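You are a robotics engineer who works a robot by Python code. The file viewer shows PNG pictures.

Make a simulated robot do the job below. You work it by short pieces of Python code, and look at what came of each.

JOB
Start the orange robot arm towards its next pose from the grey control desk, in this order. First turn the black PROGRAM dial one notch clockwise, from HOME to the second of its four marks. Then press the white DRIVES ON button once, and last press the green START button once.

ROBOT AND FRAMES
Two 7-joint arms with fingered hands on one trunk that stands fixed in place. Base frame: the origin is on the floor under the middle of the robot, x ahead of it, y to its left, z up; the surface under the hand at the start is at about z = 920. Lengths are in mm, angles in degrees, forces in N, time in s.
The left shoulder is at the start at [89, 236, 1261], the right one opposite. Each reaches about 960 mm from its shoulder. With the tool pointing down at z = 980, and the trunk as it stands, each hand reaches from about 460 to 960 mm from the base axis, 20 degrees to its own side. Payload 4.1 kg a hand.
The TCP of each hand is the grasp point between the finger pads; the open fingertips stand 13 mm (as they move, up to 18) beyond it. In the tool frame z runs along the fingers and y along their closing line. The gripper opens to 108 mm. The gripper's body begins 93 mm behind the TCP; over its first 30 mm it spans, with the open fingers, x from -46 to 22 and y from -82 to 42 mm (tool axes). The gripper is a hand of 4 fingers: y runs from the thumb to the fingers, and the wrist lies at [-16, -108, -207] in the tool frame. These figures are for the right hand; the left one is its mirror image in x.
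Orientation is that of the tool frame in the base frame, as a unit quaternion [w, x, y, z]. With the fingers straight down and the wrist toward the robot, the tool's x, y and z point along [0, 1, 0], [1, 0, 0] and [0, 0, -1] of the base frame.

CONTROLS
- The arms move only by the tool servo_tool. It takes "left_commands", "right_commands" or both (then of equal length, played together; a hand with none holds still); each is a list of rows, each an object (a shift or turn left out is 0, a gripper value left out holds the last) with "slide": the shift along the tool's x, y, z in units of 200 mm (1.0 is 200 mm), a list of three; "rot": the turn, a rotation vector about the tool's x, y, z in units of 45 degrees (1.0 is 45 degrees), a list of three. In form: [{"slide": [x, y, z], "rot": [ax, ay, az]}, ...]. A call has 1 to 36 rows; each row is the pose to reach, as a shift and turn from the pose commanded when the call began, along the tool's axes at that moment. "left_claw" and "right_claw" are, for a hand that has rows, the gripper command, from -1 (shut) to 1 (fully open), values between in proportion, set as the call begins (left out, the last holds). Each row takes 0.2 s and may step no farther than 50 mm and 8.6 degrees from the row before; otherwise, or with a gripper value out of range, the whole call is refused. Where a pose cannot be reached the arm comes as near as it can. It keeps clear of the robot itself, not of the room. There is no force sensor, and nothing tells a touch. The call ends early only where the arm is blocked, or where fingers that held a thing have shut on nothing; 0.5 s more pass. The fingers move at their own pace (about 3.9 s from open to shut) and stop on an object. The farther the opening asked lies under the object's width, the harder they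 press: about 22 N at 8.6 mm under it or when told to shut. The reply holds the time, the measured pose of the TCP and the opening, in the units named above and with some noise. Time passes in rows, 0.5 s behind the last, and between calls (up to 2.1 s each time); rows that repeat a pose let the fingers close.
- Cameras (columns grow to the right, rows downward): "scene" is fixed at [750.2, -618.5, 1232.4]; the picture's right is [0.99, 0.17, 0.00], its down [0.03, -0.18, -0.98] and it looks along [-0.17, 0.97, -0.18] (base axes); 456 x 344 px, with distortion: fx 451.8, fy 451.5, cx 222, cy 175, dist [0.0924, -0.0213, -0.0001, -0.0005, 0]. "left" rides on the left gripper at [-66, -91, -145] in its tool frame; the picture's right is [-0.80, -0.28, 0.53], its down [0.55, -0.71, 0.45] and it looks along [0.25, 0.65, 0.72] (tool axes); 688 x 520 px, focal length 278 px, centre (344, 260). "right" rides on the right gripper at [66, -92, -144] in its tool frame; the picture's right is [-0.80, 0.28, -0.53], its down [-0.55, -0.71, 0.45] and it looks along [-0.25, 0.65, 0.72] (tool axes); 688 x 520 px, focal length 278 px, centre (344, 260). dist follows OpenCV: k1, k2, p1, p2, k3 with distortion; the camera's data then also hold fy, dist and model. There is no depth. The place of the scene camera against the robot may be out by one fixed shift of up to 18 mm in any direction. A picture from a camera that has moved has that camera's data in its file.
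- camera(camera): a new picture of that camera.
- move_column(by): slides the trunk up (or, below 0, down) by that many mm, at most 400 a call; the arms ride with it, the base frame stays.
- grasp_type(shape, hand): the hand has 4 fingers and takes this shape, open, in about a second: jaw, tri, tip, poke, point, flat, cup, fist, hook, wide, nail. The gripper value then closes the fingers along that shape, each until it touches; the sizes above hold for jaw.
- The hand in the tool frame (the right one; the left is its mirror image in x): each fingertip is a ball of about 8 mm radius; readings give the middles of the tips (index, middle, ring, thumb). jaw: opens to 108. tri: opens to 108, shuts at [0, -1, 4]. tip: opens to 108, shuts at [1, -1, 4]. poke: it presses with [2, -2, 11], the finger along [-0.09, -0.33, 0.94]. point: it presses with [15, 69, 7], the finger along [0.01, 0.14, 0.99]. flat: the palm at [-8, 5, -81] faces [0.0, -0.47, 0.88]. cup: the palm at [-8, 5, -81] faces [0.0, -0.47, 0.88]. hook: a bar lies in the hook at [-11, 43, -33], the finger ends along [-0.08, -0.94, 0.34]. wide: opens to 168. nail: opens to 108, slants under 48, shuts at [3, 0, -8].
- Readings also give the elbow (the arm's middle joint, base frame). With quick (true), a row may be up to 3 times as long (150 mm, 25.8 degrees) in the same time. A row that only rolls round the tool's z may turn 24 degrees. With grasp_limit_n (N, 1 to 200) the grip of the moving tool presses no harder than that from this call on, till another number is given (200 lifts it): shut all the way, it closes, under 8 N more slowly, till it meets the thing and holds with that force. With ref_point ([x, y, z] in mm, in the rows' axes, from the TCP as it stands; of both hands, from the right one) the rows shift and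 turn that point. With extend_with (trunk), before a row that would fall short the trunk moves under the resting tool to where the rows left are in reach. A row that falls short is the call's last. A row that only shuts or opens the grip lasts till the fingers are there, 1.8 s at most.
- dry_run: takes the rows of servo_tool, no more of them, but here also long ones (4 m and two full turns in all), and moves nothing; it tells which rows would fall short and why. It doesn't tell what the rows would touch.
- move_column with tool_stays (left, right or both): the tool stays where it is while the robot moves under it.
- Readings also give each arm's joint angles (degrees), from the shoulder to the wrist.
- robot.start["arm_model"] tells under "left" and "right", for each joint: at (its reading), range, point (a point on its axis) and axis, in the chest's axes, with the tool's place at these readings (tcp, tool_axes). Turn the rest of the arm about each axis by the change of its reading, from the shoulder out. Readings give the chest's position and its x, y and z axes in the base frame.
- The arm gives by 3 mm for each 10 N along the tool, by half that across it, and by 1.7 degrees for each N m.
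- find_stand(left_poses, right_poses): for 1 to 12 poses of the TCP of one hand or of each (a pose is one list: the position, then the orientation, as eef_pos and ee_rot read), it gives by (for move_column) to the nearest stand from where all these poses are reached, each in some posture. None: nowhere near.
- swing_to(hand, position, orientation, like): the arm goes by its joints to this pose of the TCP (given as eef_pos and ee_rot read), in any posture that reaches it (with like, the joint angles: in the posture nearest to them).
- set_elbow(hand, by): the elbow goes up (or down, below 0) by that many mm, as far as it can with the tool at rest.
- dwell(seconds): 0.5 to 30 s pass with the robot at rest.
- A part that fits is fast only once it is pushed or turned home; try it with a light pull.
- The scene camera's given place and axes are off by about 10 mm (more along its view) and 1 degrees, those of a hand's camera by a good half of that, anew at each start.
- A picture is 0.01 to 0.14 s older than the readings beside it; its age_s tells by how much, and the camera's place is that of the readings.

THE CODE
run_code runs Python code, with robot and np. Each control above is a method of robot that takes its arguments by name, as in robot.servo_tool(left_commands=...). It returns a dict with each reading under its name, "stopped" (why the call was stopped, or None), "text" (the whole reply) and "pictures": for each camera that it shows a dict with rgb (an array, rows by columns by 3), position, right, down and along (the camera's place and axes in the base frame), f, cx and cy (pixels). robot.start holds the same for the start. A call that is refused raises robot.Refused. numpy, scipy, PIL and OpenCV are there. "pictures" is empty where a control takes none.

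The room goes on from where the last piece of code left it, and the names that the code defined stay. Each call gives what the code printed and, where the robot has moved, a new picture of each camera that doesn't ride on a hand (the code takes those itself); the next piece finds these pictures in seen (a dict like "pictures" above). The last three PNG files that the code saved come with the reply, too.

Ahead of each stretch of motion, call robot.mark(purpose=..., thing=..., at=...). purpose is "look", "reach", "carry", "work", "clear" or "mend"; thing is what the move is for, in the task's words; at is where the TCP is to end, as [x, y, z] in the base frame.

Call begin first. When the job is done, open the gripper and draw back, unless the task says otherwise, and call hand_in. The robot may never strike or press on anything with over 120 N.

Request:
begin()

```text
The code runs in /workdir/runs/start0.
t: 0.0
left_eef_pos: [591.0, 326.7, 1269.3]
left_ee_rot: [0.001, 0.707, 0.708, 0.0]
left_width: 107.3
left_shape: jaw
left_fingertips: [[-9.3, 61.6, 4.3], [9.8, 62.4, 4.3], [27.8, 62.0, -0.3], [7.5, -61.4, 2.1]]
left_joint angles: [63.3, 75.9, -25.5, 123.4, 77.2, -97.7, 56.3]
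left_elbow: [290.3, 559.5, 1289.6]
right_eef_pos: [589.1, -117.3, 1263.8]
right_ee_rot: [-0.001, 0.707, 0.707, -0.001]
right_width: 107.7
right_shape: jaw
right_fingertips: [[9.5, 61.2, 4.6], [-10.0, 62.0, 3.7], [-27.8, 61.9, -0.7], [-7.0, -61.5, 1.3]]
right_joint angles: [88.0, 56.7, -51.1, 125.5, 74.2, -101.9, 83.0]
right_elbow: [402.1, -445.9, 1345.8]
trunk travel left (down, up): [-756.0, 184.0]
chest position: [4.7, 0.4, 1249.4]
chest axes: [[1.0, -0.0002, -0.004], [0.0002, 1.0, -0.0008], [0.004, 0.0008, 1.0]]
at 0 s; pictures: scene
```

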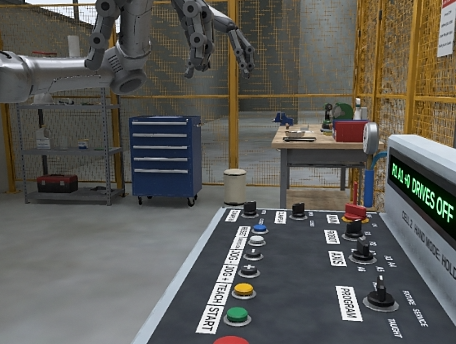

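```python
from PIL import Image
import json
def save(p,name,scale=1):
    im=Image.fromarray(np.asarray(p['rgb']).astype(np.uint8))
    if scale!=1: im=im.resize((int(im.width*scale),int(im.height*scale)),Image.LANCZOS)
    im.save(name)
P0={}
for c in ['scene','left','right']:
    r=robot.camera(camera=c)
    p=r['pictures'][c]; P0[c]=p
    print(c,{k:v for k,v in p.items() if k!='rgb'})
    save(p,c+'.png',3 if c=='scene' else 2)
print(r['text'])
print(robot.start['arm_model'])
print([k for k in robot.start])
```

```text
scene {'position': array([ 750.2, -618.5, 1232.4]), 'right': array([0.9857, 0.1688, 0.    ]), 'down': array([ 0.0306, -0.1785, -0.9835]), 'along': array([-0.166 ,  0.9694, -0.1811]), 'f': 451.8, 'cx': 222.0, 'cy': 175.0, 'fy': 451.5, 'dist': array([ 0.0924, -0.0213, -0.0001, -0.0005,  0.    ]), 'model': 'radial', 'age_s': 0.089}
left {'position': array([ 499. ,  261.1, 1413. ]), 'right': array([-0.2842, -0.7989, -0.53  ]), 'down': array([-0.7058,  0.5485, -0.4482]), 'along': array([ 0.6488,  0.2467, -0.7199]), 'f': 278.0, 'cx': 344.0, 'cy': 260.0, 'age_s': 0.042}
right {'position': array([ 497.2,  -51.9, 1409.6]), 'right': array([ 0.2838, -0.7975,  0.5323]), 'down': array([-0.7052, -0.5499, -0.4476]), 'along': array([ 0.6496, -0.2483, -0.7185]), 'f': 278.0, 'cx': 344.0, 'cy': 260.0, 'age_s': 0.037}
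taken
{'left': {'at': [63.33, 75.88, -25.49, 123.42, 77.23, -97.75, 56.27], 'range': [[-66.0, 170.0], [-23.0, 147.0], [-147.0, 147.0], [2.0, 144.0], [-164.0, 164.0], [-115.0, 115.0], [-172.0, 172.0]], 'point': [[65.0, 164.7, 0.7], [84.4, 234.7, 12.3], [137.7, 336.4, 16.0], [285.2, 560.9, 42.0], [347.6, 490.1, 98.9], [470.3, 341.2, 230.9], [503.7, 341.2, 187.2]], 'axis': [[0.0012, -0.9551, -0.2963], [0.4454, -0.2647, 0.8553], [-0.4642, -0.8851, -0.0322], [0.4995, -0.2315, -0.8348], [-0.3548, 0.8244, -0.4409], [-0.6604, -0.5548, -0.506], [-0.608, -0.0005, 0.794]], 'slides': [False, False, False, False, False, False, False], 'tcp': [580.1, 325.1, 24.8], 'tool_axes': [[0.0, 1.0, 0.0007], [1.0, 0.0, 0.0077], [0.0077, 0.0007, -1.0]]}, 'right': {'at': [88.05, 56.67, -51.07, 125.52, 74.19, -101.85, 82.96], 'range': [[-66.0, 170.0], [-23.0, 147.0], [-147.0, 147.0], [2.0, 144.0], [-164.0, 164.0], [-115.0, 115.0], [-172.0, 172.0]], 'point': [[65.0, -166.6, 0.4], [86.6, -234.0, 20.5], [175.2, -304.7, 39.5], [398.0, -445.8, 96.8], [424.1, -345.2, 133.5], [468.9, -135.3, 226.0], [502.3, -135.2, 182.3]], 'axis': [[-0.0012, -0.9556, 0.2948], [-0.0303, -0.2946, -0.9551], [0.7708, -0.6153, 0.1654], [-0.3764, -0.2303, 0.8974], [-0.0294, 0.9711, 0.2369], [0.7884, -0.1232, 0.6026], [0.6073, 0.0006, -0.7945]], 'slides': [False, False, False, False, False, False, False], 'tcp': [578.5, -118.9, 19.8], 'tool_axes': [[0.0001, 1.0, 0.0008], [1.0, -0.0001, 0.0069], [0.0069, 0.0008, -1.0]]}}
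['stopped', 'text', 't', 'left_eef_pos', 'left_ee_rot', 'left_width', 'left_shape', 'left_fingertips', 'left_joint angles', 'left_elbow', 'right_eef_pos', 'right_ee_rot', 'right_width', 'right_shape', 'right_fingertips', 'right_joint angles', 'right_elbow', 'trunk travel left (down, up)', 'chest position', 'chest axes', 'pictures', 'arm_model']
at 0 s; pictures: scene.png, left.png, right.png
```

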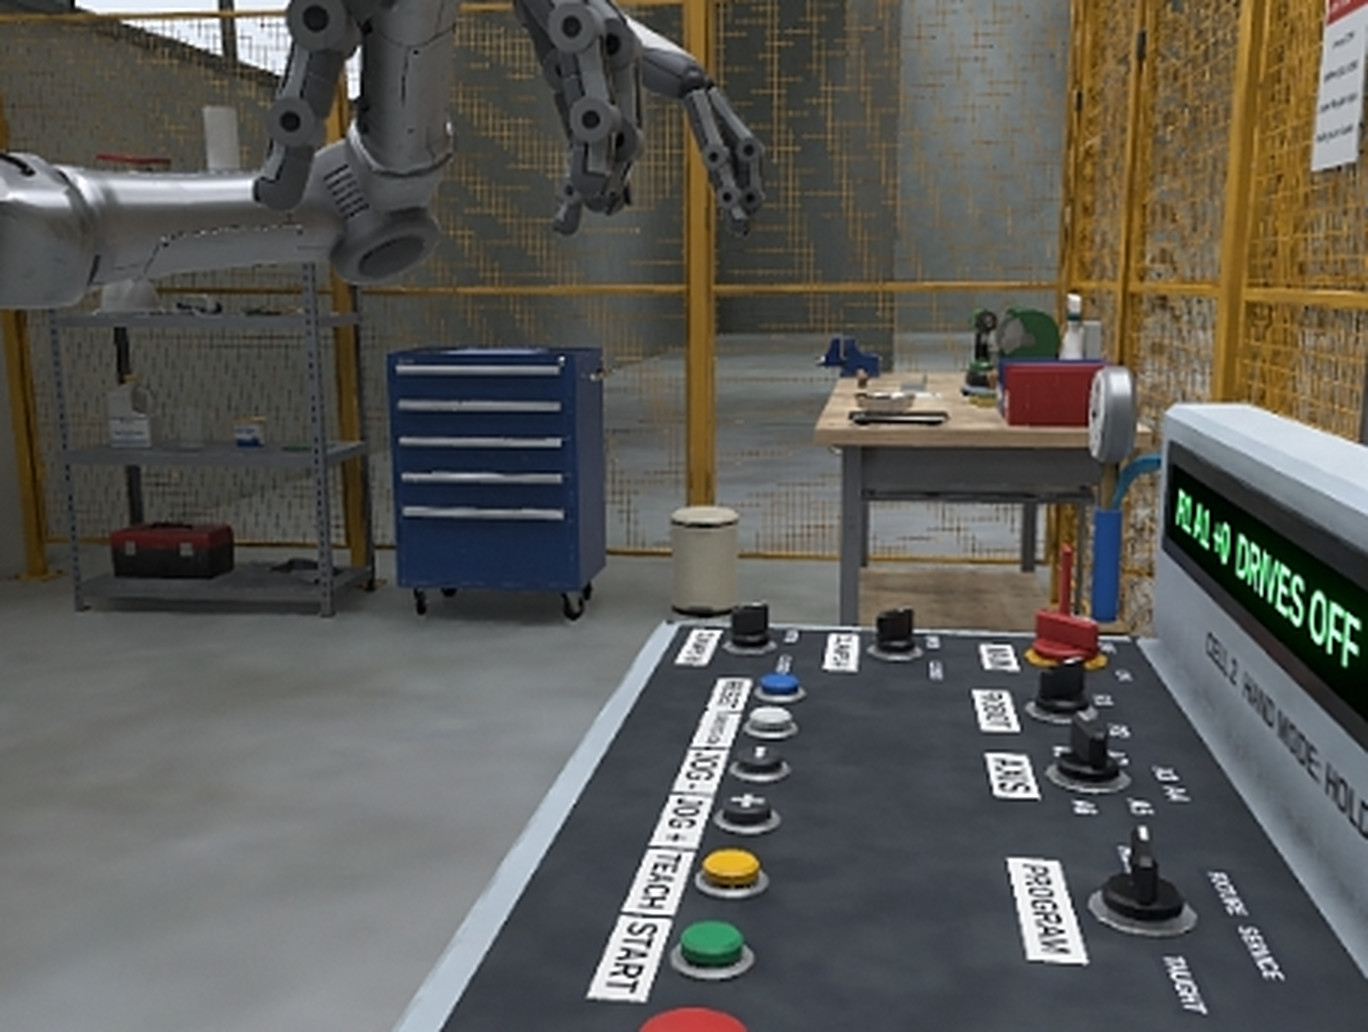

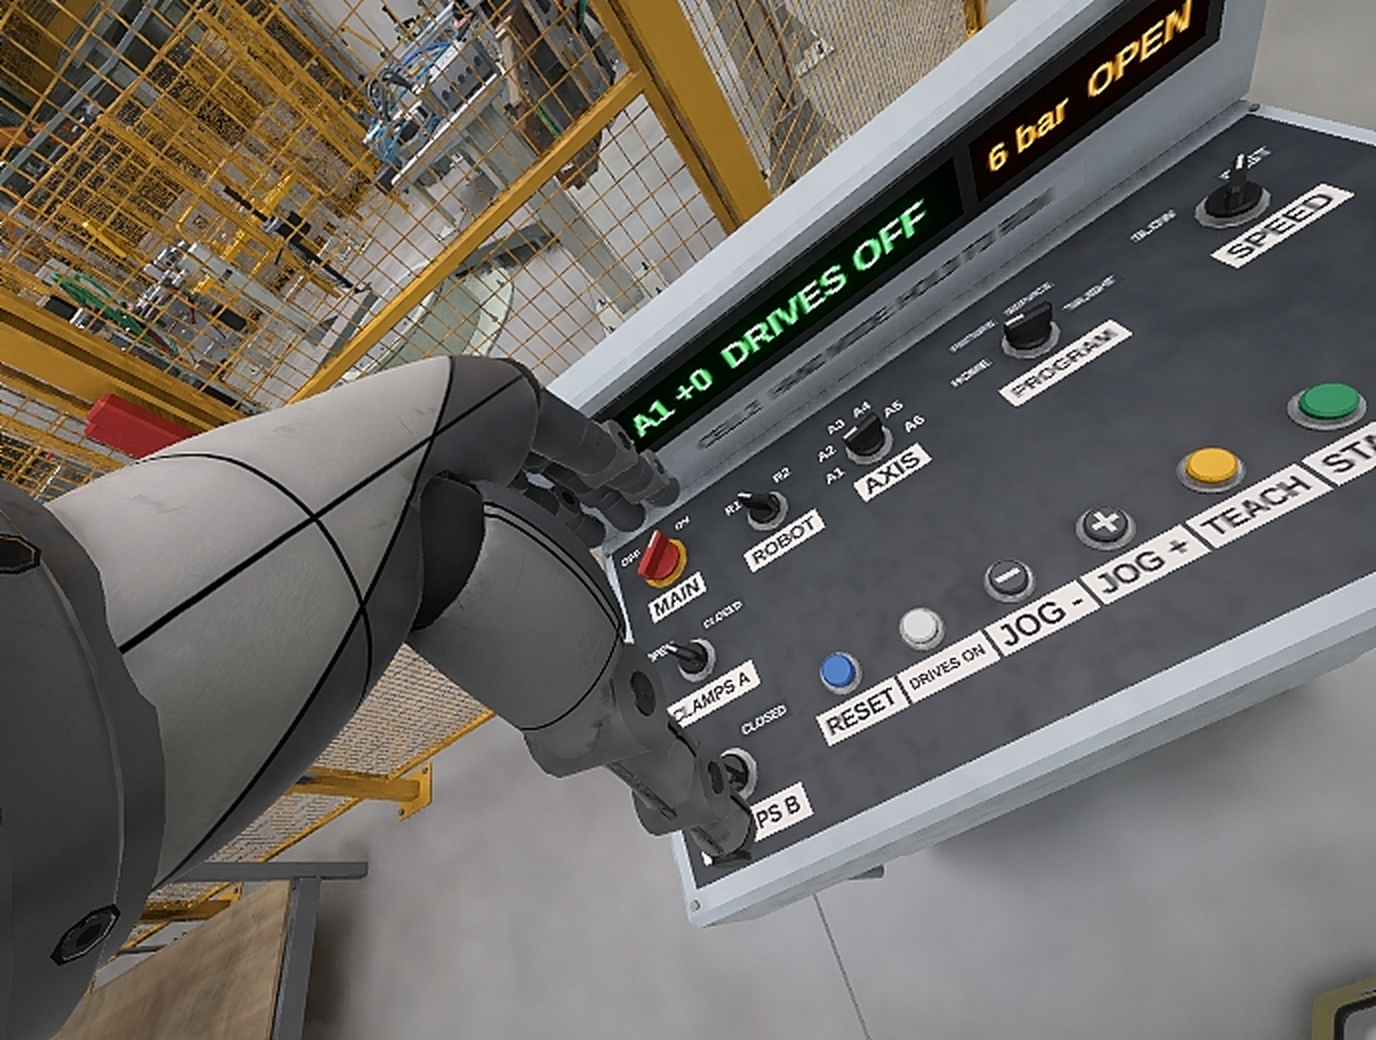

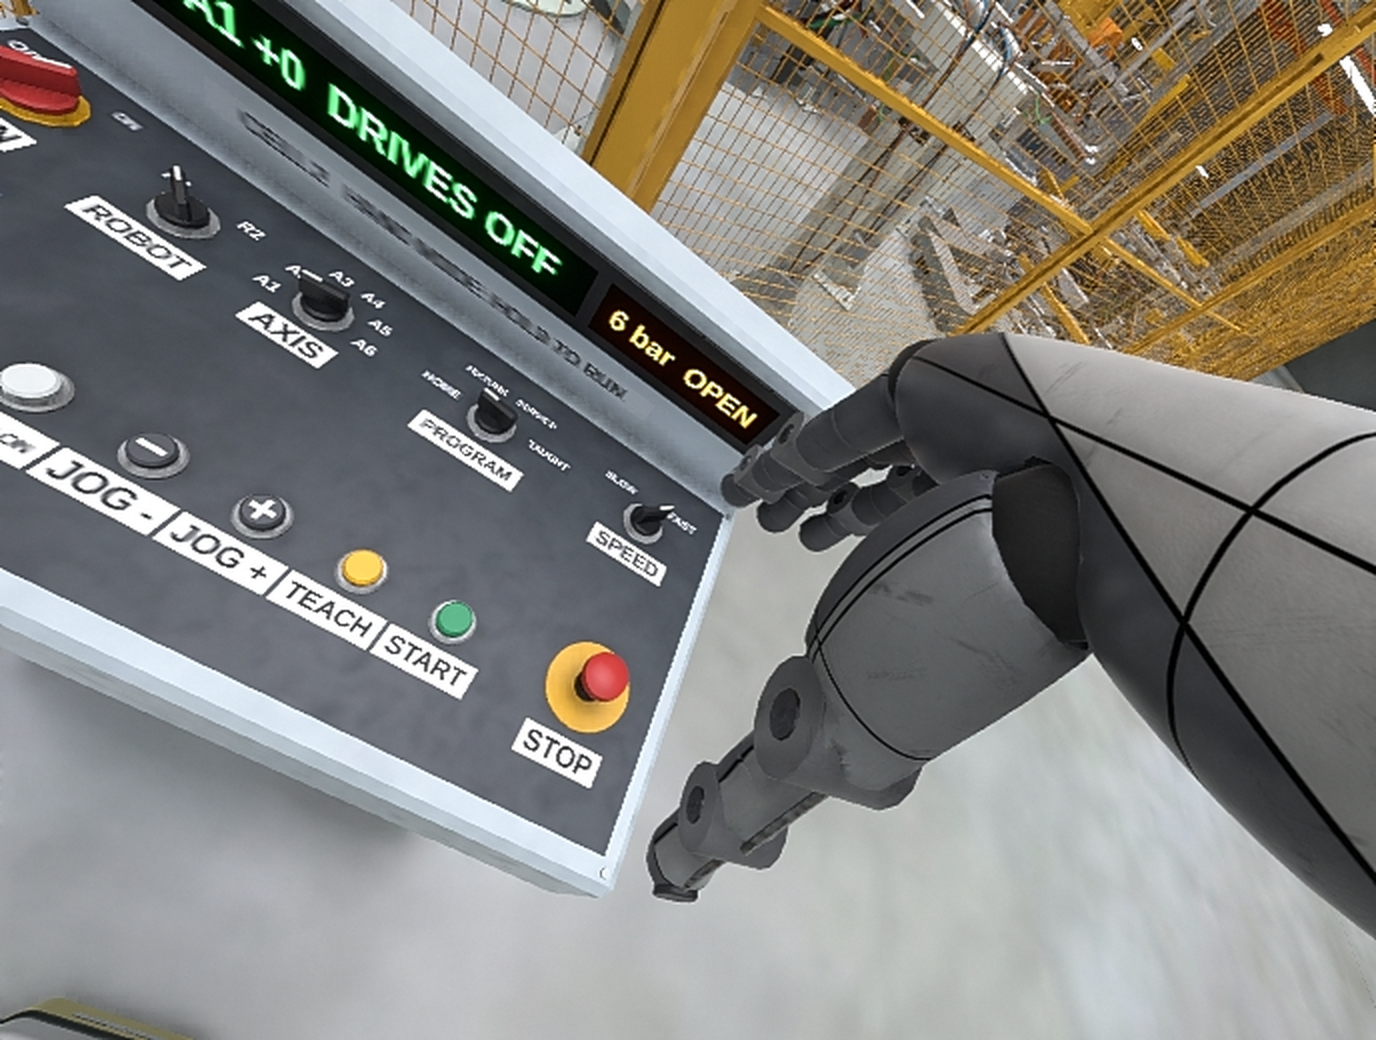

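```python
import cv2
from PIL import ImageDraw
def avgpic(c,n=6):
    ps=[robot.camera(camera=c)['pictures'][c] for _ in range(n)]
    p=dict(ps[0]); p['rgb']=np.mean([q['rgb'].astype(float) for q in ps],0)
    for k in ['position','right','down','along']: p[k]=np.mean([q[k] for q in ps],0)
    return p
def crop(p,u,v,h,s=10):
    im=Image.fromarray(np.clip(p['rgb'],0,255).astype(np.uint8))
    u0,v0=int(u-h),int(v-h)
    c=im.crop((u0,v0,u0+2*h,v0+2*h)).resize((2*h*s,2*h*s),Image.BICUBIC)
    d=ImageDraw.Draw(c)
    for k in range(u0,u0+2*h):
        if k%10==0:
            x=(k-u0+.5)*s; d.line([x,0,x,8],fill=(255,255,0)); d.text((x+2,8),str(k),fill=(255,255,0))
    for k in range(v0,v0+2*h):
        if k%10==0:
            y=(k-v0+.5)*s; d.line([0,y,8,y],fill=(255,255,0)); d.text((10,y-4),str(k),fill=(255,255,0))
    return c
def tile(ims,name,cols=3):
    w=max(i.width for i in ims);h=max(i.height for i in ims)
    rows=(len(ims)+cols-1)//cols
    T=Image.new('RGB',(w*cols,h*rows))
    for k,i in enumerate(ims): T.paste(i,((k%cols)*w,(k//cols)*h))
    T.save(name)
A={c:avgpic(c) for c in ['scene','left','right']}
print(robot.camera(camera='scene').keys())
tile([crop(A['scene'],380,295,25),crop(A['left'],515,165,25),crop(A['right'],245,208,25)],'dial.png')
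tile([crop(A['scene'],237,315,25),crop(A['left'],663,202,25),crop(A['right'],226,310,25),crop(A['scene'],256,240,25),crop(A['left'],460,313,25),crop(A['right'],25,193,25)],'btn.png')
```

```text
dict_keys(['stopped', 'text', 'taken', 'pictures'])
at 0 s; pictures: dial.png, btn.png
```

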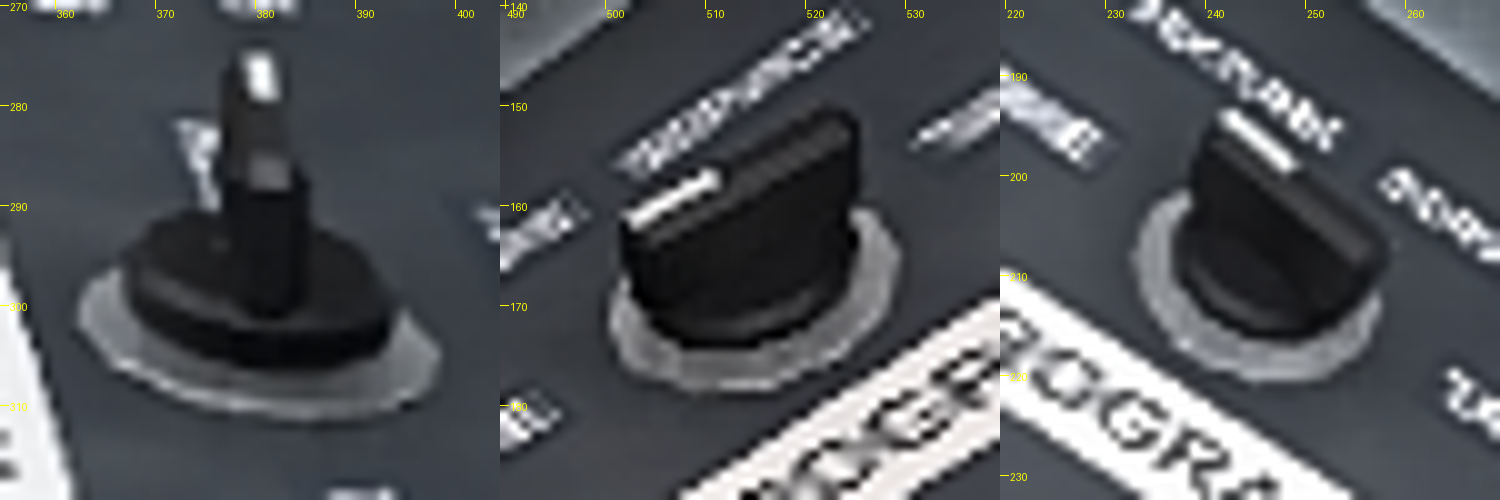

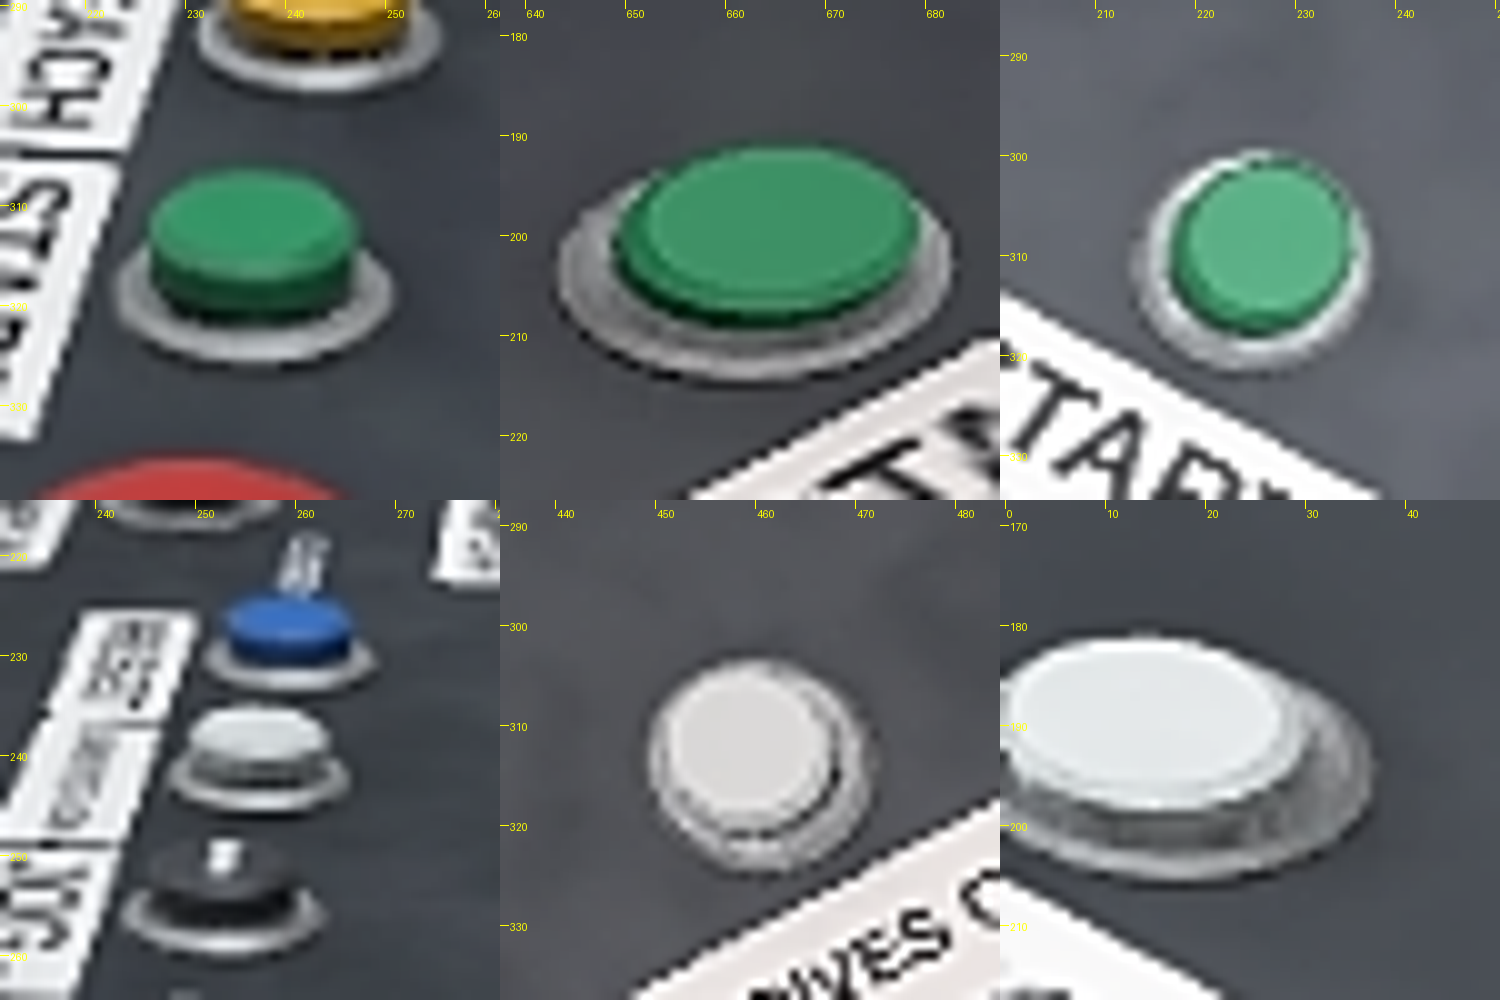

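```python
def ray(p,u,v):
    x=(u+.5-p['cx'])/p['f']; y=(v+.5-p['cy'])/p.get('fy',p['f'])
    if 'dist' in p:
        K=np.array([[p['f'],0,p['cx']],[0,p['fy'],p['cy']],[0,0,1]])
        x,y=cv2.undistortPoints(np.array([[[u+.5,v+.5]]],float),K,np.array(p['dist']))[0,0]
    d=p['along']+x*p['right']+y*p['down']
    return np.array(p['position']),d/np.linalg.norm(d)
def proj(p,X):
    d=np.array(X,float)-p['position']
    x=d@p['right']/(d@p['along']); y=d@p['down']/(d@p['along'])
    if 'dist' in p:
        k1,k2,p1,p2,k3=p['dist']; r2=x*x+y*y; s=1+k1*r2+k2*r2**2+k3*r2**3
        x,y=x*s+2*p1*x*y+p2*(r2+2*x*x), y*s+p1*(r2+2*y*y)+2*p2*x*y
    return np.array([x*p['f']+p['cx']-.5,y*p.get('fy',p['f'])+p['cy']-.5]).T
def tri(obs):
    M=np.zeros((3,3));b=np.zeros(3)
    for p,u,v in obs:
        o,d=ray(p,u,v); Q=np.eye(3)-np.outer(d,d); M+=Q;b+=Q@o
    X=np.linalg.solve(M,b)
    return X,[np.round(proj(p,X)-[u,v],1) for p,u,v in obs]
F={'green':[(236.5,311.5),(665.3,199.3),(226.8,308.5)],
'white':[(256.3,237.7),(459.2,312.2),(13,188.7)],
'stripe':[(380.2,277),(506.5,159.5),(245.4,196.6)],
'stripeA':[(380,275),(502.2,161.8),(242,194)],
'stripeB':[(380.8,279),(511.2,157.2),(249,199.3)],
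'ring':[(380.2,302.5),(515,168.3),(245,210.3)],
'yellow':[(243.5,287.3),(605.8,231.8),(181.2,283.2)],
'plus':[(248.7,266.3),(552,260.7),(130.7,254.7)],
'minus':[(252.8,250),(503.5,287.7),(75.2,224)],
}
for k,o in F.items():
    ob=[(A[c],*uv) for c,uv in zip(['scene','left','right'],o)]
    X,e=tri(ob); X2,e2=tri(ob[1:])
    print(k,X.round(1),e,'| hands',X2.round(1),e2)
```

```text
green [679.8 -51.8 938.2] [array([4.5, 0.9]), array([ 6. , -2.7]), array([-4.4,  1. ])] | hands [689.5 -56.8 920.5] [array([-1.3, -1.1]), array([-0.8,  1.1])]
white [678.4 266.9 940.6] [array([ 3.8, -1.1]), array([2.5, 0.9]), array([-4.4,  1.8])] | hands [684.6 269.6 935.7] [array([-0.3, -0.5]), array([-0.6,  0.4])]
stripe [878.   39.7 966.8] [array([ 4.8, -0.7]), array([ 2.8, -2.5]), array([-4.7,  1.1])] | hands [894.9  37.3 951.7] [array([-1.2, -1.8]), array([-1.3,  1.6])]
stripeA [878.9  47.5 966.7] [array([ 4.7, -0.8]), array([ 2.8, -2.3]), array([-4.6,  1. ])] | hands [895.7  45.4 952. ] [array([-1.1, -1.7]), array([-1.2,  1.5])]
stripeB [877.1  31.5 966.9] [array([ 4.6, -0.5]), array([ 2.7, -2.8]), array([-4.8,  1.2])] | hands [894.   28.8 951.4] [array([-1.3, -2. ]), array([-1.4,  1.8])]
ring [876.8  28.2 932.8] [array([ 4.2, -0.6]), array([ 2.2, -2.2]), array([-4. ,  1.2])] | hands [891.2  25.8 919. ] [array([-1.1, -1.7]), array([-1.2,  1.5])]
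yellow [680.   27.9 937.3] [array([4.2, 0.6]), array([ 5. , -1.6]), array([-4.6,  0.8])] | hands [689.2  25.9 921.6] [array([-0.8, -0.8]), array([-0.7,  0.8])]
plus [679.6 108.2 939.6] [array([4.1, 0.2]), array([ 4.3, -0.6]), array([-4.9,  0.6])] | hands [688.3 108.7 926.1] [array([-0.5, -0.5]), array([-0.5,  0.5])]
minus [678.7 187.5 940.8] [array([ 3.8, -0.2]), array([ 3.6, -0. ]), array([-5.2,  0.5])] | hands [686.8 189.9 929.1] [array([-0.3, -0.4]), array([-0.4,  0.4])]
at 0 s; pictures: none, as the robot has not moved
```

```python
from scipy.spatial.transform import Rotation as Rot
def Rq(q): return Rot.from_quat([q[1],q[2],q[3],q[0]]).as_matrix()
def qR(R):
    q=Rot.from_matrix(R).as_quat(); return [float(q[3]),float(q[0]),float(q[1]),float(q[2])]
S=robot.start
def tips(r,h): return np.array(r[h+'_eef_pos'])+np.array(r[h+'_fingertips'])@Rq(r[h+'_ee_rot']).T
def cropm(p,u,v,h,s,balls=(),lines=(),gam=1):
    q=dict(p); q['rgb']=255*(np.clip(p['rgb'],0,255)/255.)**gam
    c=crop(q,u,v,h,s); d=ImageDraw.Draw(c); u0,v0=int(u-h),int(v-h)
    for X,r in balls:
        a=proj(p,X); rr=r*p['f']/((X-p['position'])@p['along'])*s
        x,y=(a[0]-u0+.5)*s,(a[1]-v0+.5)*s
        d.ellipse([x-rr,y-rr,x+rr,y+rr],outline=(255,0,0))
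    for L in lines:
        a=proj(p,np.array(L)); d.line([((x-u0+.5)*s,(y-v0+.5)*s) for x,y in a],fill=(0,255,0))
    return c
bl=[(X,8) for X in tips(S,'left')];br=[(X,8) for X in tips(S,'right')]
tile([cropm(A['right'],390,250,40,6,br,gam=.7),cropm(A['right'],345,420,40,6,br,gam=.7),cropm(A['scene'],100,50,40,6,br+bl,gam=.7),cropm(A['left'],310,250,40,6,bl,gam=.7),cropm(A['left'],355,410,40,6,bl,gam=.7),cropm(A['scene'],215,55,40,6,br+bl,gam=.7)],'tips.png')
def rect(p,z,x0=580,x1=1020,y0=-240,y1=540,s=1.5):
    xs=np.arange(x1,x0,-1/s); ys=np.arange(y1,y0,-1/s)
    Y,X=np.meshgrid(ys,xs); Pn=np.stack([X.ravel(),Y.ravel(),np.full(X.size,z)],1)
    uv=proj(p,Pn).astype(np.float32).reshape(X.shape+(2,))
    return cv2.remap(np.clip(p['rgb'],0,255).astype(np.uint8),uv[...,0],uv[...,1],cv2.INTER_CUBIC)
tile([Image.fromarray(rect(A[c],920)) for c in ['left','right']],'rect.png',1)
Image.fromarray(rect(A['scene'],920)).save('rects.png')
```

```text
at 0 s; pictures: tips.png, rect.png, rects.png
```

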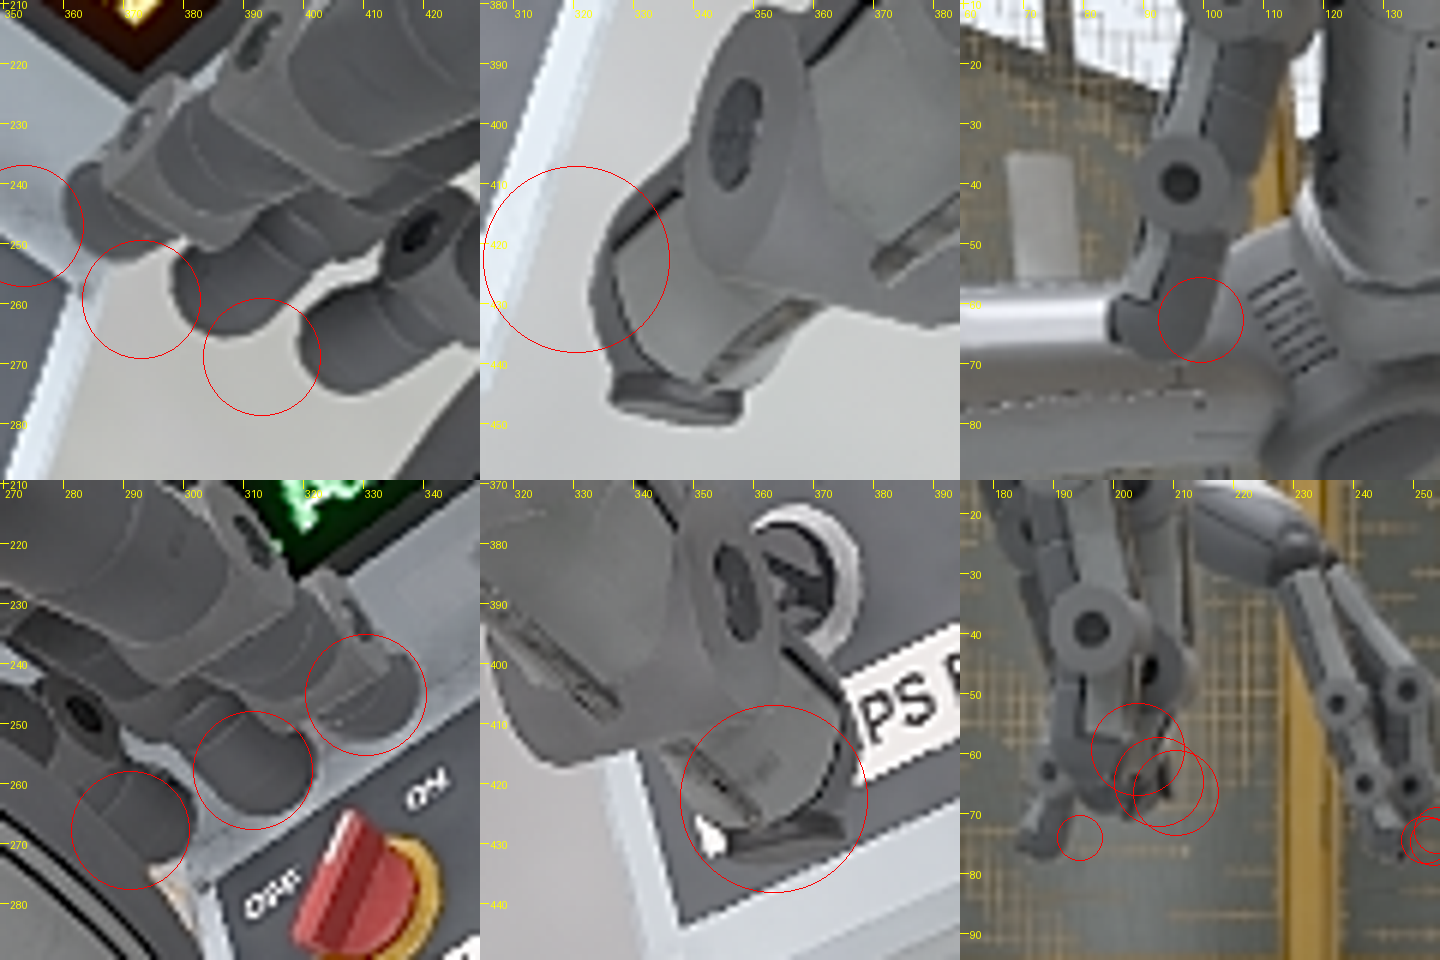

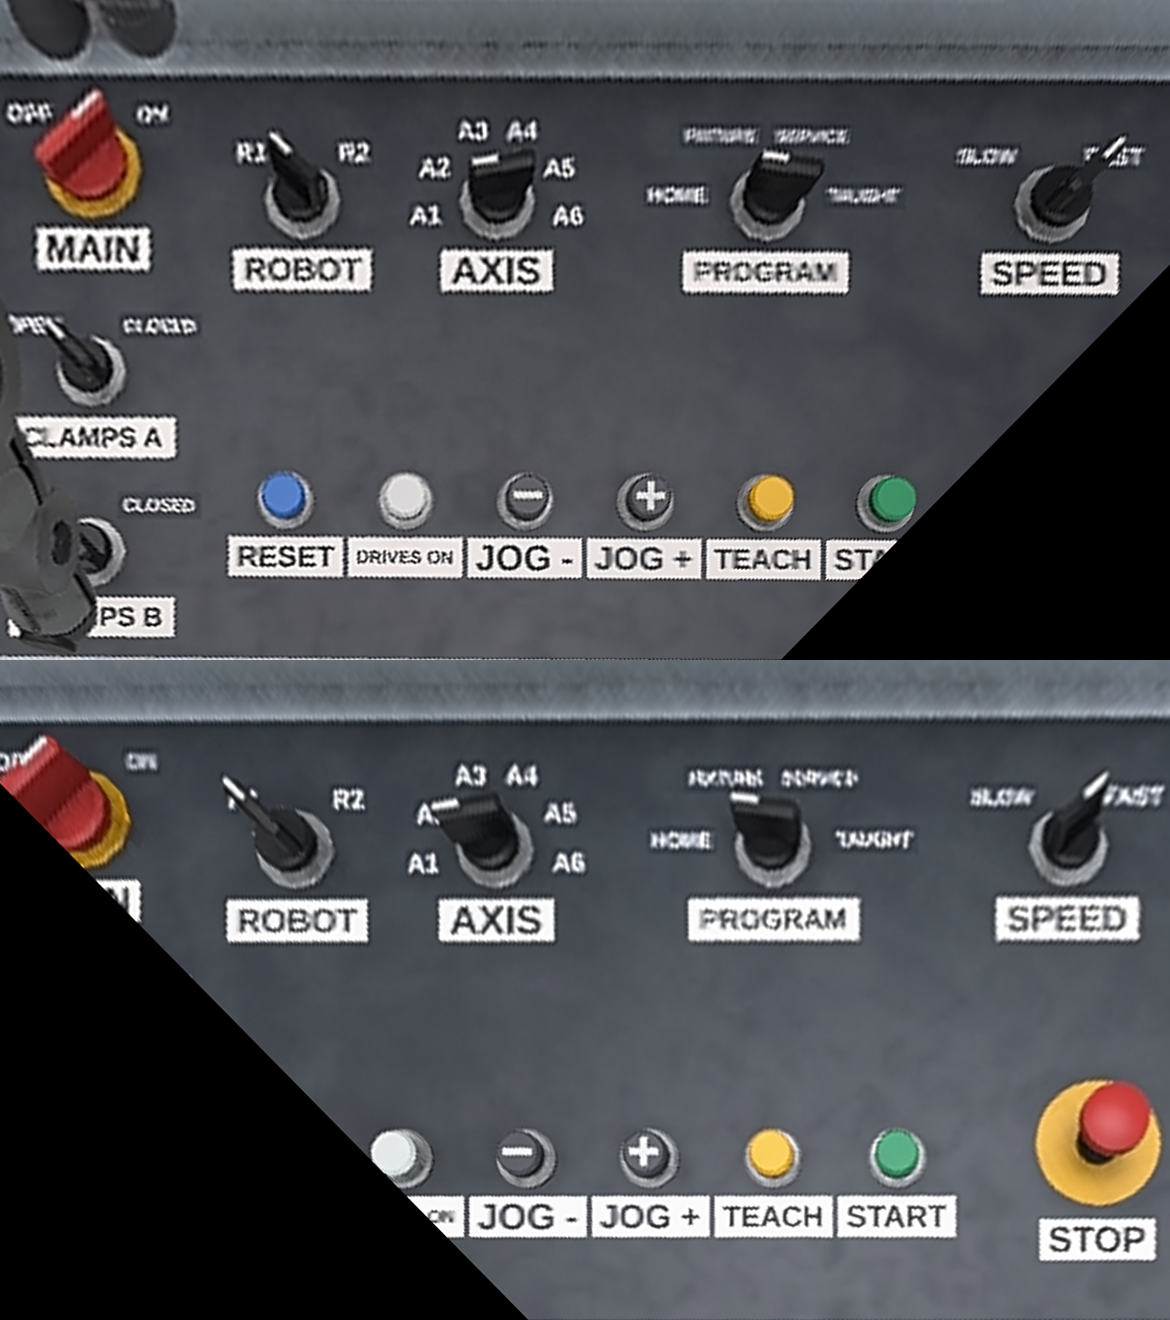

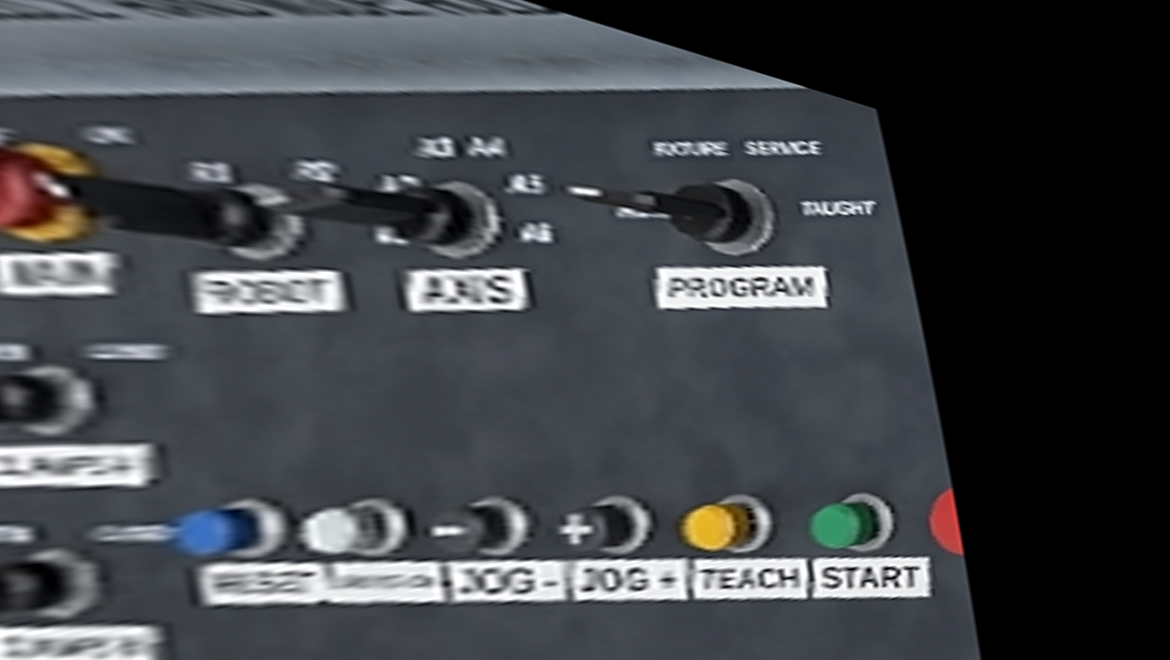

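```python
from scipy.optimize import least_squares
from scipy import ndimage as ndi
def patch(p,x,y,hx,hy,z=920,s=2):
    xs=x+np.arange(hx*s,-hx*s-1,-1)/s; ys=y+np.arange(hy*s,-hy*s-1,-1)/s
    Y,X=np.meshgrid(ys,xs); Pn=np.stack([X.ravel(),Y.ravel(),np.full(X.size,z)],1)
    uv=proj(p,Pn).astype(np.float32).reshape(X.shape+(2,))
    g=p['rgb'].mean(2).astype(np.float32)
    return cv2.remap(g,uv[...,0],uv[...,1],cv2.INTER_CUBIC,borderValue=60)
def match(pa,pb,x,y,hx,hy,guess=(0,0),m=10,z=920,s=2):
    t=ndi.gaussian_filter(patch(pa,x,y,hx,hy,z,s),2); I=ndi.gaussian_filter(patch(pb,x+guess[0],y+guess[1],hx+m,hy+m,z,s),2)
    C=cv2.matchTemplate(I,t,cv2.TM_CCOEFF_NORMED); i,j=np.unravel_index(C.argmax(),C.shape)
    if i in(0,C.shape[0]-1) or j in(0,C.shape[1]-1): return None,0
    di=.5*(C[i-1,j]-C[i+1,j])/(C[i-1,j]-2*C[i,j]+C[i+1,j]); dj=.5*(C[i,j-1]-C[i,j+1])/(C[i,j-1]-2*C[i,j]+C[i,j+1])
    return np.array([x+guess[0]+m-(i+di)/s,y+guess[1]+m-(j+dj)/s,z]),C[i,j]
def r2w(c,r): return 1020-r/1.5,540-c/1.5
LAB={'MAIN':(93,249,18,44,'s'),'ROBOT':(302,270,18,52,'rs'),'AXIS':(497,271,18,44,'rs'),'PROGRAM':(765,272,18,62,'rs'),'SPEED':(1049,274,18,52,'r'),
'RESET':(286,556,18,44,'s'),'DRV':(405,557,18,44,'s'),'JOG-':(524,558,18,44,'rs'),'JOG+':(644,558,18,44,'rs'),'TEACH':(763,559,18,44,'rs'),'TAUGHT':(866,196,10,28,'rs'),'CLOSED':(160,325,10,30,'s'),'SLOW':(987,156,10,24,'r'),'ON':(152,114,10,16,'rs')}
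OBS=[]  # (view, name, u, v)
VIEWS={'L0':(A['left'],'left'),'R0':(A['right'],'right'),'S':(A['scene'],'scene')}
PLANE={}
for k,(c,r,hx,hy,w) in LAB.items():
    x,y=r2w(c,r); PLANE[k]=(x,y); OBS.append(('L0',k,*proj(A['left'],[x,y,920])))
    for ch,vn,g in [('r','R0',(7,-3)),('s','S',(-13,22))]:
        if ch in w:
            X,sc=match(A['left'],VIEWS[vn][0],x,y,hx,hy,g,12)
            print(k,vn,None if X is None else (X[:2]-[x,y]).round(1),round(float(sc),2))
            if sc>.75: OBS.append((vn,k,*proj(VIEWS[vn][0],X)))
FREE={}
for k in ['green','white','stripe','stripeA','stripeB','ring']:
    for vn,uv in zip(['S','L0','R0'],F[k]): OBS.append((vn,k,*uv))
    FREE[k]=tri([(A[c],*uv) for c,uv in zip(['scene','left','right'],F[k])])[0]
# mirror comparison of both hand pictures
gl=A['left']['rgb'][:,::-1]; gr=A['right']['rgb']
Image.fromarray(np.clip(np.hstack([gl[150:470,300:688],gr[150:470,300:688]]),0,255).astype(np.uint8)).resize((1552,640),Image.BICUBIC).save('mir.png')
tile([cropm(A['right'],390,255,32,11,gam=.7),cropm(A['left'],310,255,32,11,gam=.7)],'tips.png',2)
```

```text
MAIN S [-16.7  26.6] 0.79
ROBOT R0 [5.9 3.5] 0.95
ROBOT S [-14.8  22. ] 0.87
AXIS R0 [7.  0.1] 0.96
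AXIS S [-12.8  19.8] 0.88
PROGRAM R0 [ 8.5 -5.5] 0.92
PROGRAM S [-10.2  16. ] 0.95
SPEED R0 [ 10.1 -11.7] 0.91
RESET S [-17.8  14.8] 0.81
DRV S [-16.6  12.2] 0.88
JOG- R0 [ 0.8 -2. ] 0.94
JOG- S [-15.4  11.3] 0.86
JOG+ R0 [ 1.4 -4.3] 0.94
JOG+ S None 0.0
TEACH R0 [ 1.9 -6.7] 0.92
TEACH S None 0.0
TAUGHT R0 [10.9 -7.2] 0.87
TAUGHT S [-8.3 16.9] 0.93
CLOSED S [-17.3  22.4] 0.82
SLOW R0 [12.6 -9.9] 0.95
ON R0 [8.4 7. ] 0.89
ON S [-14.   29.3] 0.84
at 0 s; pictures: mir.png, tips.png
```

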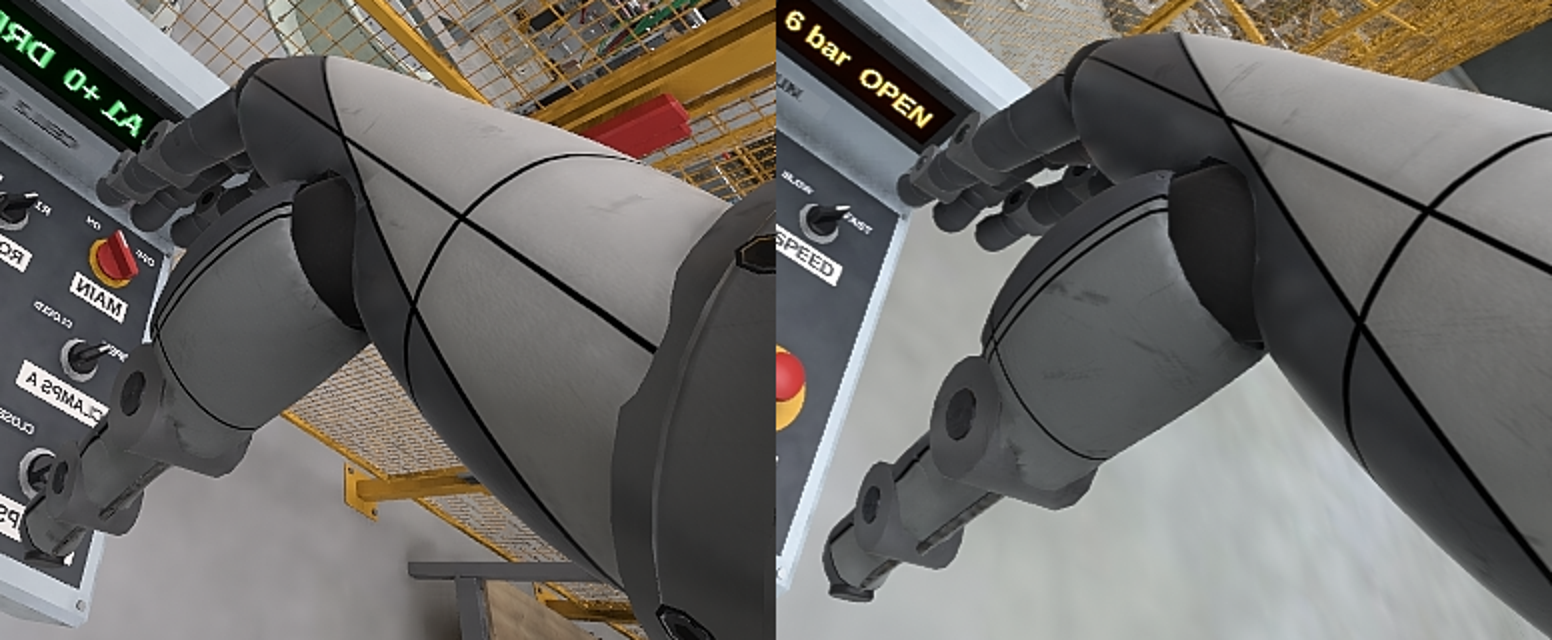

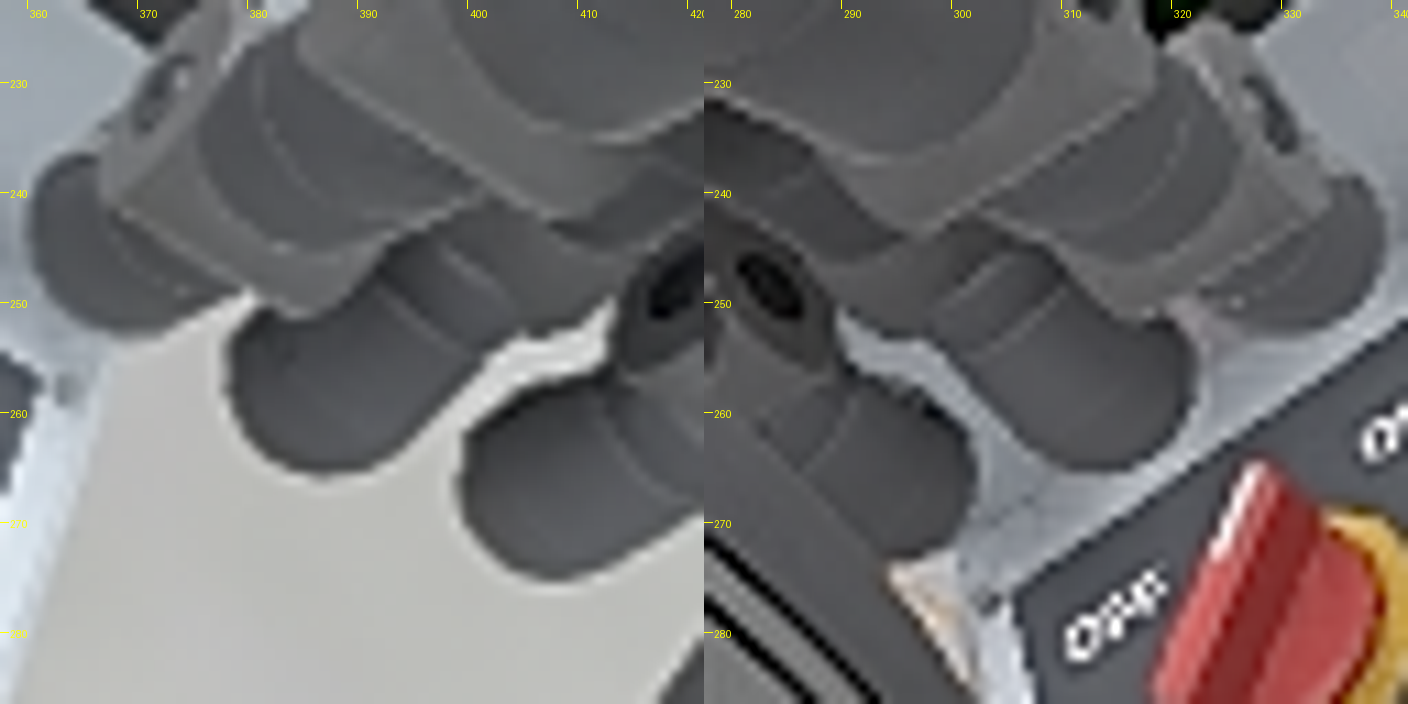

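```python
KNOWN=[] # (view, X, u, v, sigma)
tl,tr=tips(S,'left'),tips(S,'right')
for X,uv in zip(tr[:3],[(369.3,243.8),(387.2,256.5),(408.3,266)]): KNOWN.append(('R0',X,*uv,1.2))
for X,uv in zip(tl[:3],[(330.3,243.8),(313,256),(293.3,264.3)]): KNOWN.append(('L0',X,*uv,1.2))
KNOWN+= [('R0',tr[3],338,428,3),('L0',tl[3],362,417,3),('S',tr[3],94.5,61.5,1.2),('S',tl[3],188.5,73,1.2)]
# mirror pairs (from mir.png, 2x, left mirrored)
def mp(a,b): return ((687-(300+a[0]/2-.25),150+a[1]/2-.25),(300+(b[0]-776)/2-.25,150+b[1]/2-.25))
MIR=[mp((342,138),(1228,119)),mp((462,219),(1427,211)),mp((415,310),(1361,322)),mp((131,392),(959,414)),mp((59,476),(870,503)),mp((209,199),(1017,196))]
def corr(p,e):
    B=np.stack([p['right'],p['down'],p['along']],1); U,_,Vt=np.linalg.svd(B);B=U@Vt
    B2=B@Rot.from_rotvec(np.radians(e[3:])).as_matrix()
    q=dict(p); q['position']=p['position']+B@e[:3]; q['right'],q['down'],q['along']=B2.T
    return q
CI={'left':0,'right':6,'scene':12}
def BA(verbose=True):
    global E,PT,ZD
    pk=list(PLANE);fk=list(FREE)
    x0=np.concatenate([np.zeros(18),[920.],np.ravel([PLANE[k] for k in pk]),np.ravel([FREE[k] for k in fk]),np.tile([10,-40,-80.],len(MIR))])
    TL=(np.array(S['left_eef_pos']),Rq(S['left_ee_rot']));TR=(np.array(S['right_eef_pos']),Rq(S['right_ee_rot']))
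    def un(x):
        pt={k:np.r_[x[19+2*i:21+2*i],x[18]] for i,k in enumerate(pk)}; o=19+2*len(pk)
        pt.update({k:x[o+3*i:o+3*i+3] for i,k in enumerate(fk)}); return pt,x[o+3*len(fk):].reshape(-1,3)
    def res(x):
        pt,mm=un(x); V={n:corr(p,x[CI[c]:CI[c]+6]) for n,(p,c) in VIEWS.items()}
        r=[(proj(V[v],pt[k])-[u,w])/(.5 if k in PLANE else .7) for v,k,u,w in OBS]
        r+=[(proj(V[v],X)-[u,w])/s for v,X,u,w,s in KNOWN]
        for m,(a,b) in zip(mm,MIR):
            r+=[(proj(V['L0'],TL[0]+TL[1]@(m*[-1,1,1]))-a)/3,(proj(V['R0'],TR[0]+TR[1]@m)-b)/3]
        r+=[x[0:3]/5,x[3:6]/.5,x[6:9]/5,x[9:12]/.5,x[12:15]/12,x[15:18]/1,[(x[18]-920)/8]]
        return np.concatenate(r)
    so=least_squares(res,x0,loss='soft_l1'); x=so.x
    E={c:x[i:i+6] for c,i in CI.items()}; PT,_=un(x); ZD=x[18]
    cov=np.linalg.inv(so.jac.T@so.jac); sd=np.sqrt(np.diag(cov)); sp,_=un(sd)
    if verbose:
        print('cost',so.cost,'zd',ZD,sd[18]); 
        for c in E: print(c,E[c].round(2))
        for k in fk: print(k,PT[k].round(1),sp[k].round(1))
        r=so.fun[:2*len(OBS)].reshape(-1,2); print('big',[(o[0],o[1],q.round(1)) for o,q in zip(OBS,r) if np.abs(q).max()>2.5])
        print('known',so.fun[2*len(OBS):2*len(OBS)+2*len(KNOWN)].round(1))
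BA()
def C(n): p,c=VIEWS[n]; return corr(p,E[c])
def onz(p,u,v,z): o,d=ray(p,u,v); return o+d*(z-o[2])/d[2]
# display housing corners
print('panel foot',onz(C('S'),384,213,ZD),onz(C('L0'),624,54,ZD),onz(C('R0'),361,257,ZD))
for uv in [(389,141),(392,135),(412,134),(455,159),(455,146)]:
    o,d=ray(C('S'),*uv); print(uv,[ (o+d*(x-o[0])/d[0]).round() for x in (965,975,1000)])
```

```text
cost 8.634075732301035 zd 919.4406693612696 2.9188589417073847
left [-0.12  0.3  -5.25 -0.33 -0.01 -0.16]
right [-8.85  1.73  8.31 -0.2  -0.42  0.04]
scene [ 2.4   4.41 -8.32  0.03  0.53  0.54]
green [680.4 -50.9 931.8] [2.4 1.4 3. ]
white [680.7 270.4 932.1] [2.4 1.6 3.2]
stripe [882.9  40.8 956.4] [3.6 1.4 2.8]
stripeA [883.9  48.7 956.3] [3.6 1.4 2.8]
stripeB [882.   32.5 956.6] [3.6 1.4 2.8]
ring [881.6  29.  922. ] [3.7 1.5 3.1]
big []
known [-1.6 -0.3  0.4 -0.2  0.1  0.2  0.6 -0.1 -0.3 -0.1 -0.5  1.1  0.5 -0.
  0.2 -0.9 -0.5  0.2 -0.   0.3]
panel foot [982.40756871 552.01570696 919.44066936] [ 970.38132994 -255.20939473  919.44066936] [ 965.63802518 -249.88488435  919.44066936]
(389, 141) [array([ 965.,  454., 1114.]), array([ 975.,  506., 1109.]), array([1000.,  634., 1095.])]
(392, 135) [array([ 965.,  427., 1130.]), array([ 975.,  477., 1126.]), array([1000.,  602., 1114.])]
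(412, 134) [array([ 965.,  257., 1148.]), array([ 975.,  299., 1144.]), array([1000.,  403., 1135.])]
(455, 159) [array([ 965.,   25., 1136.]), array([ 975.,   56., 1132.]), array([1000.,  133., 1121.])]
(455, 146) [array([ 965.,   30., 1153.]), array([ 975.,   61., 1149.]), array([1000.,  139., 1140.])]
at 0 s; pictures: none, as the robot has not moved
```

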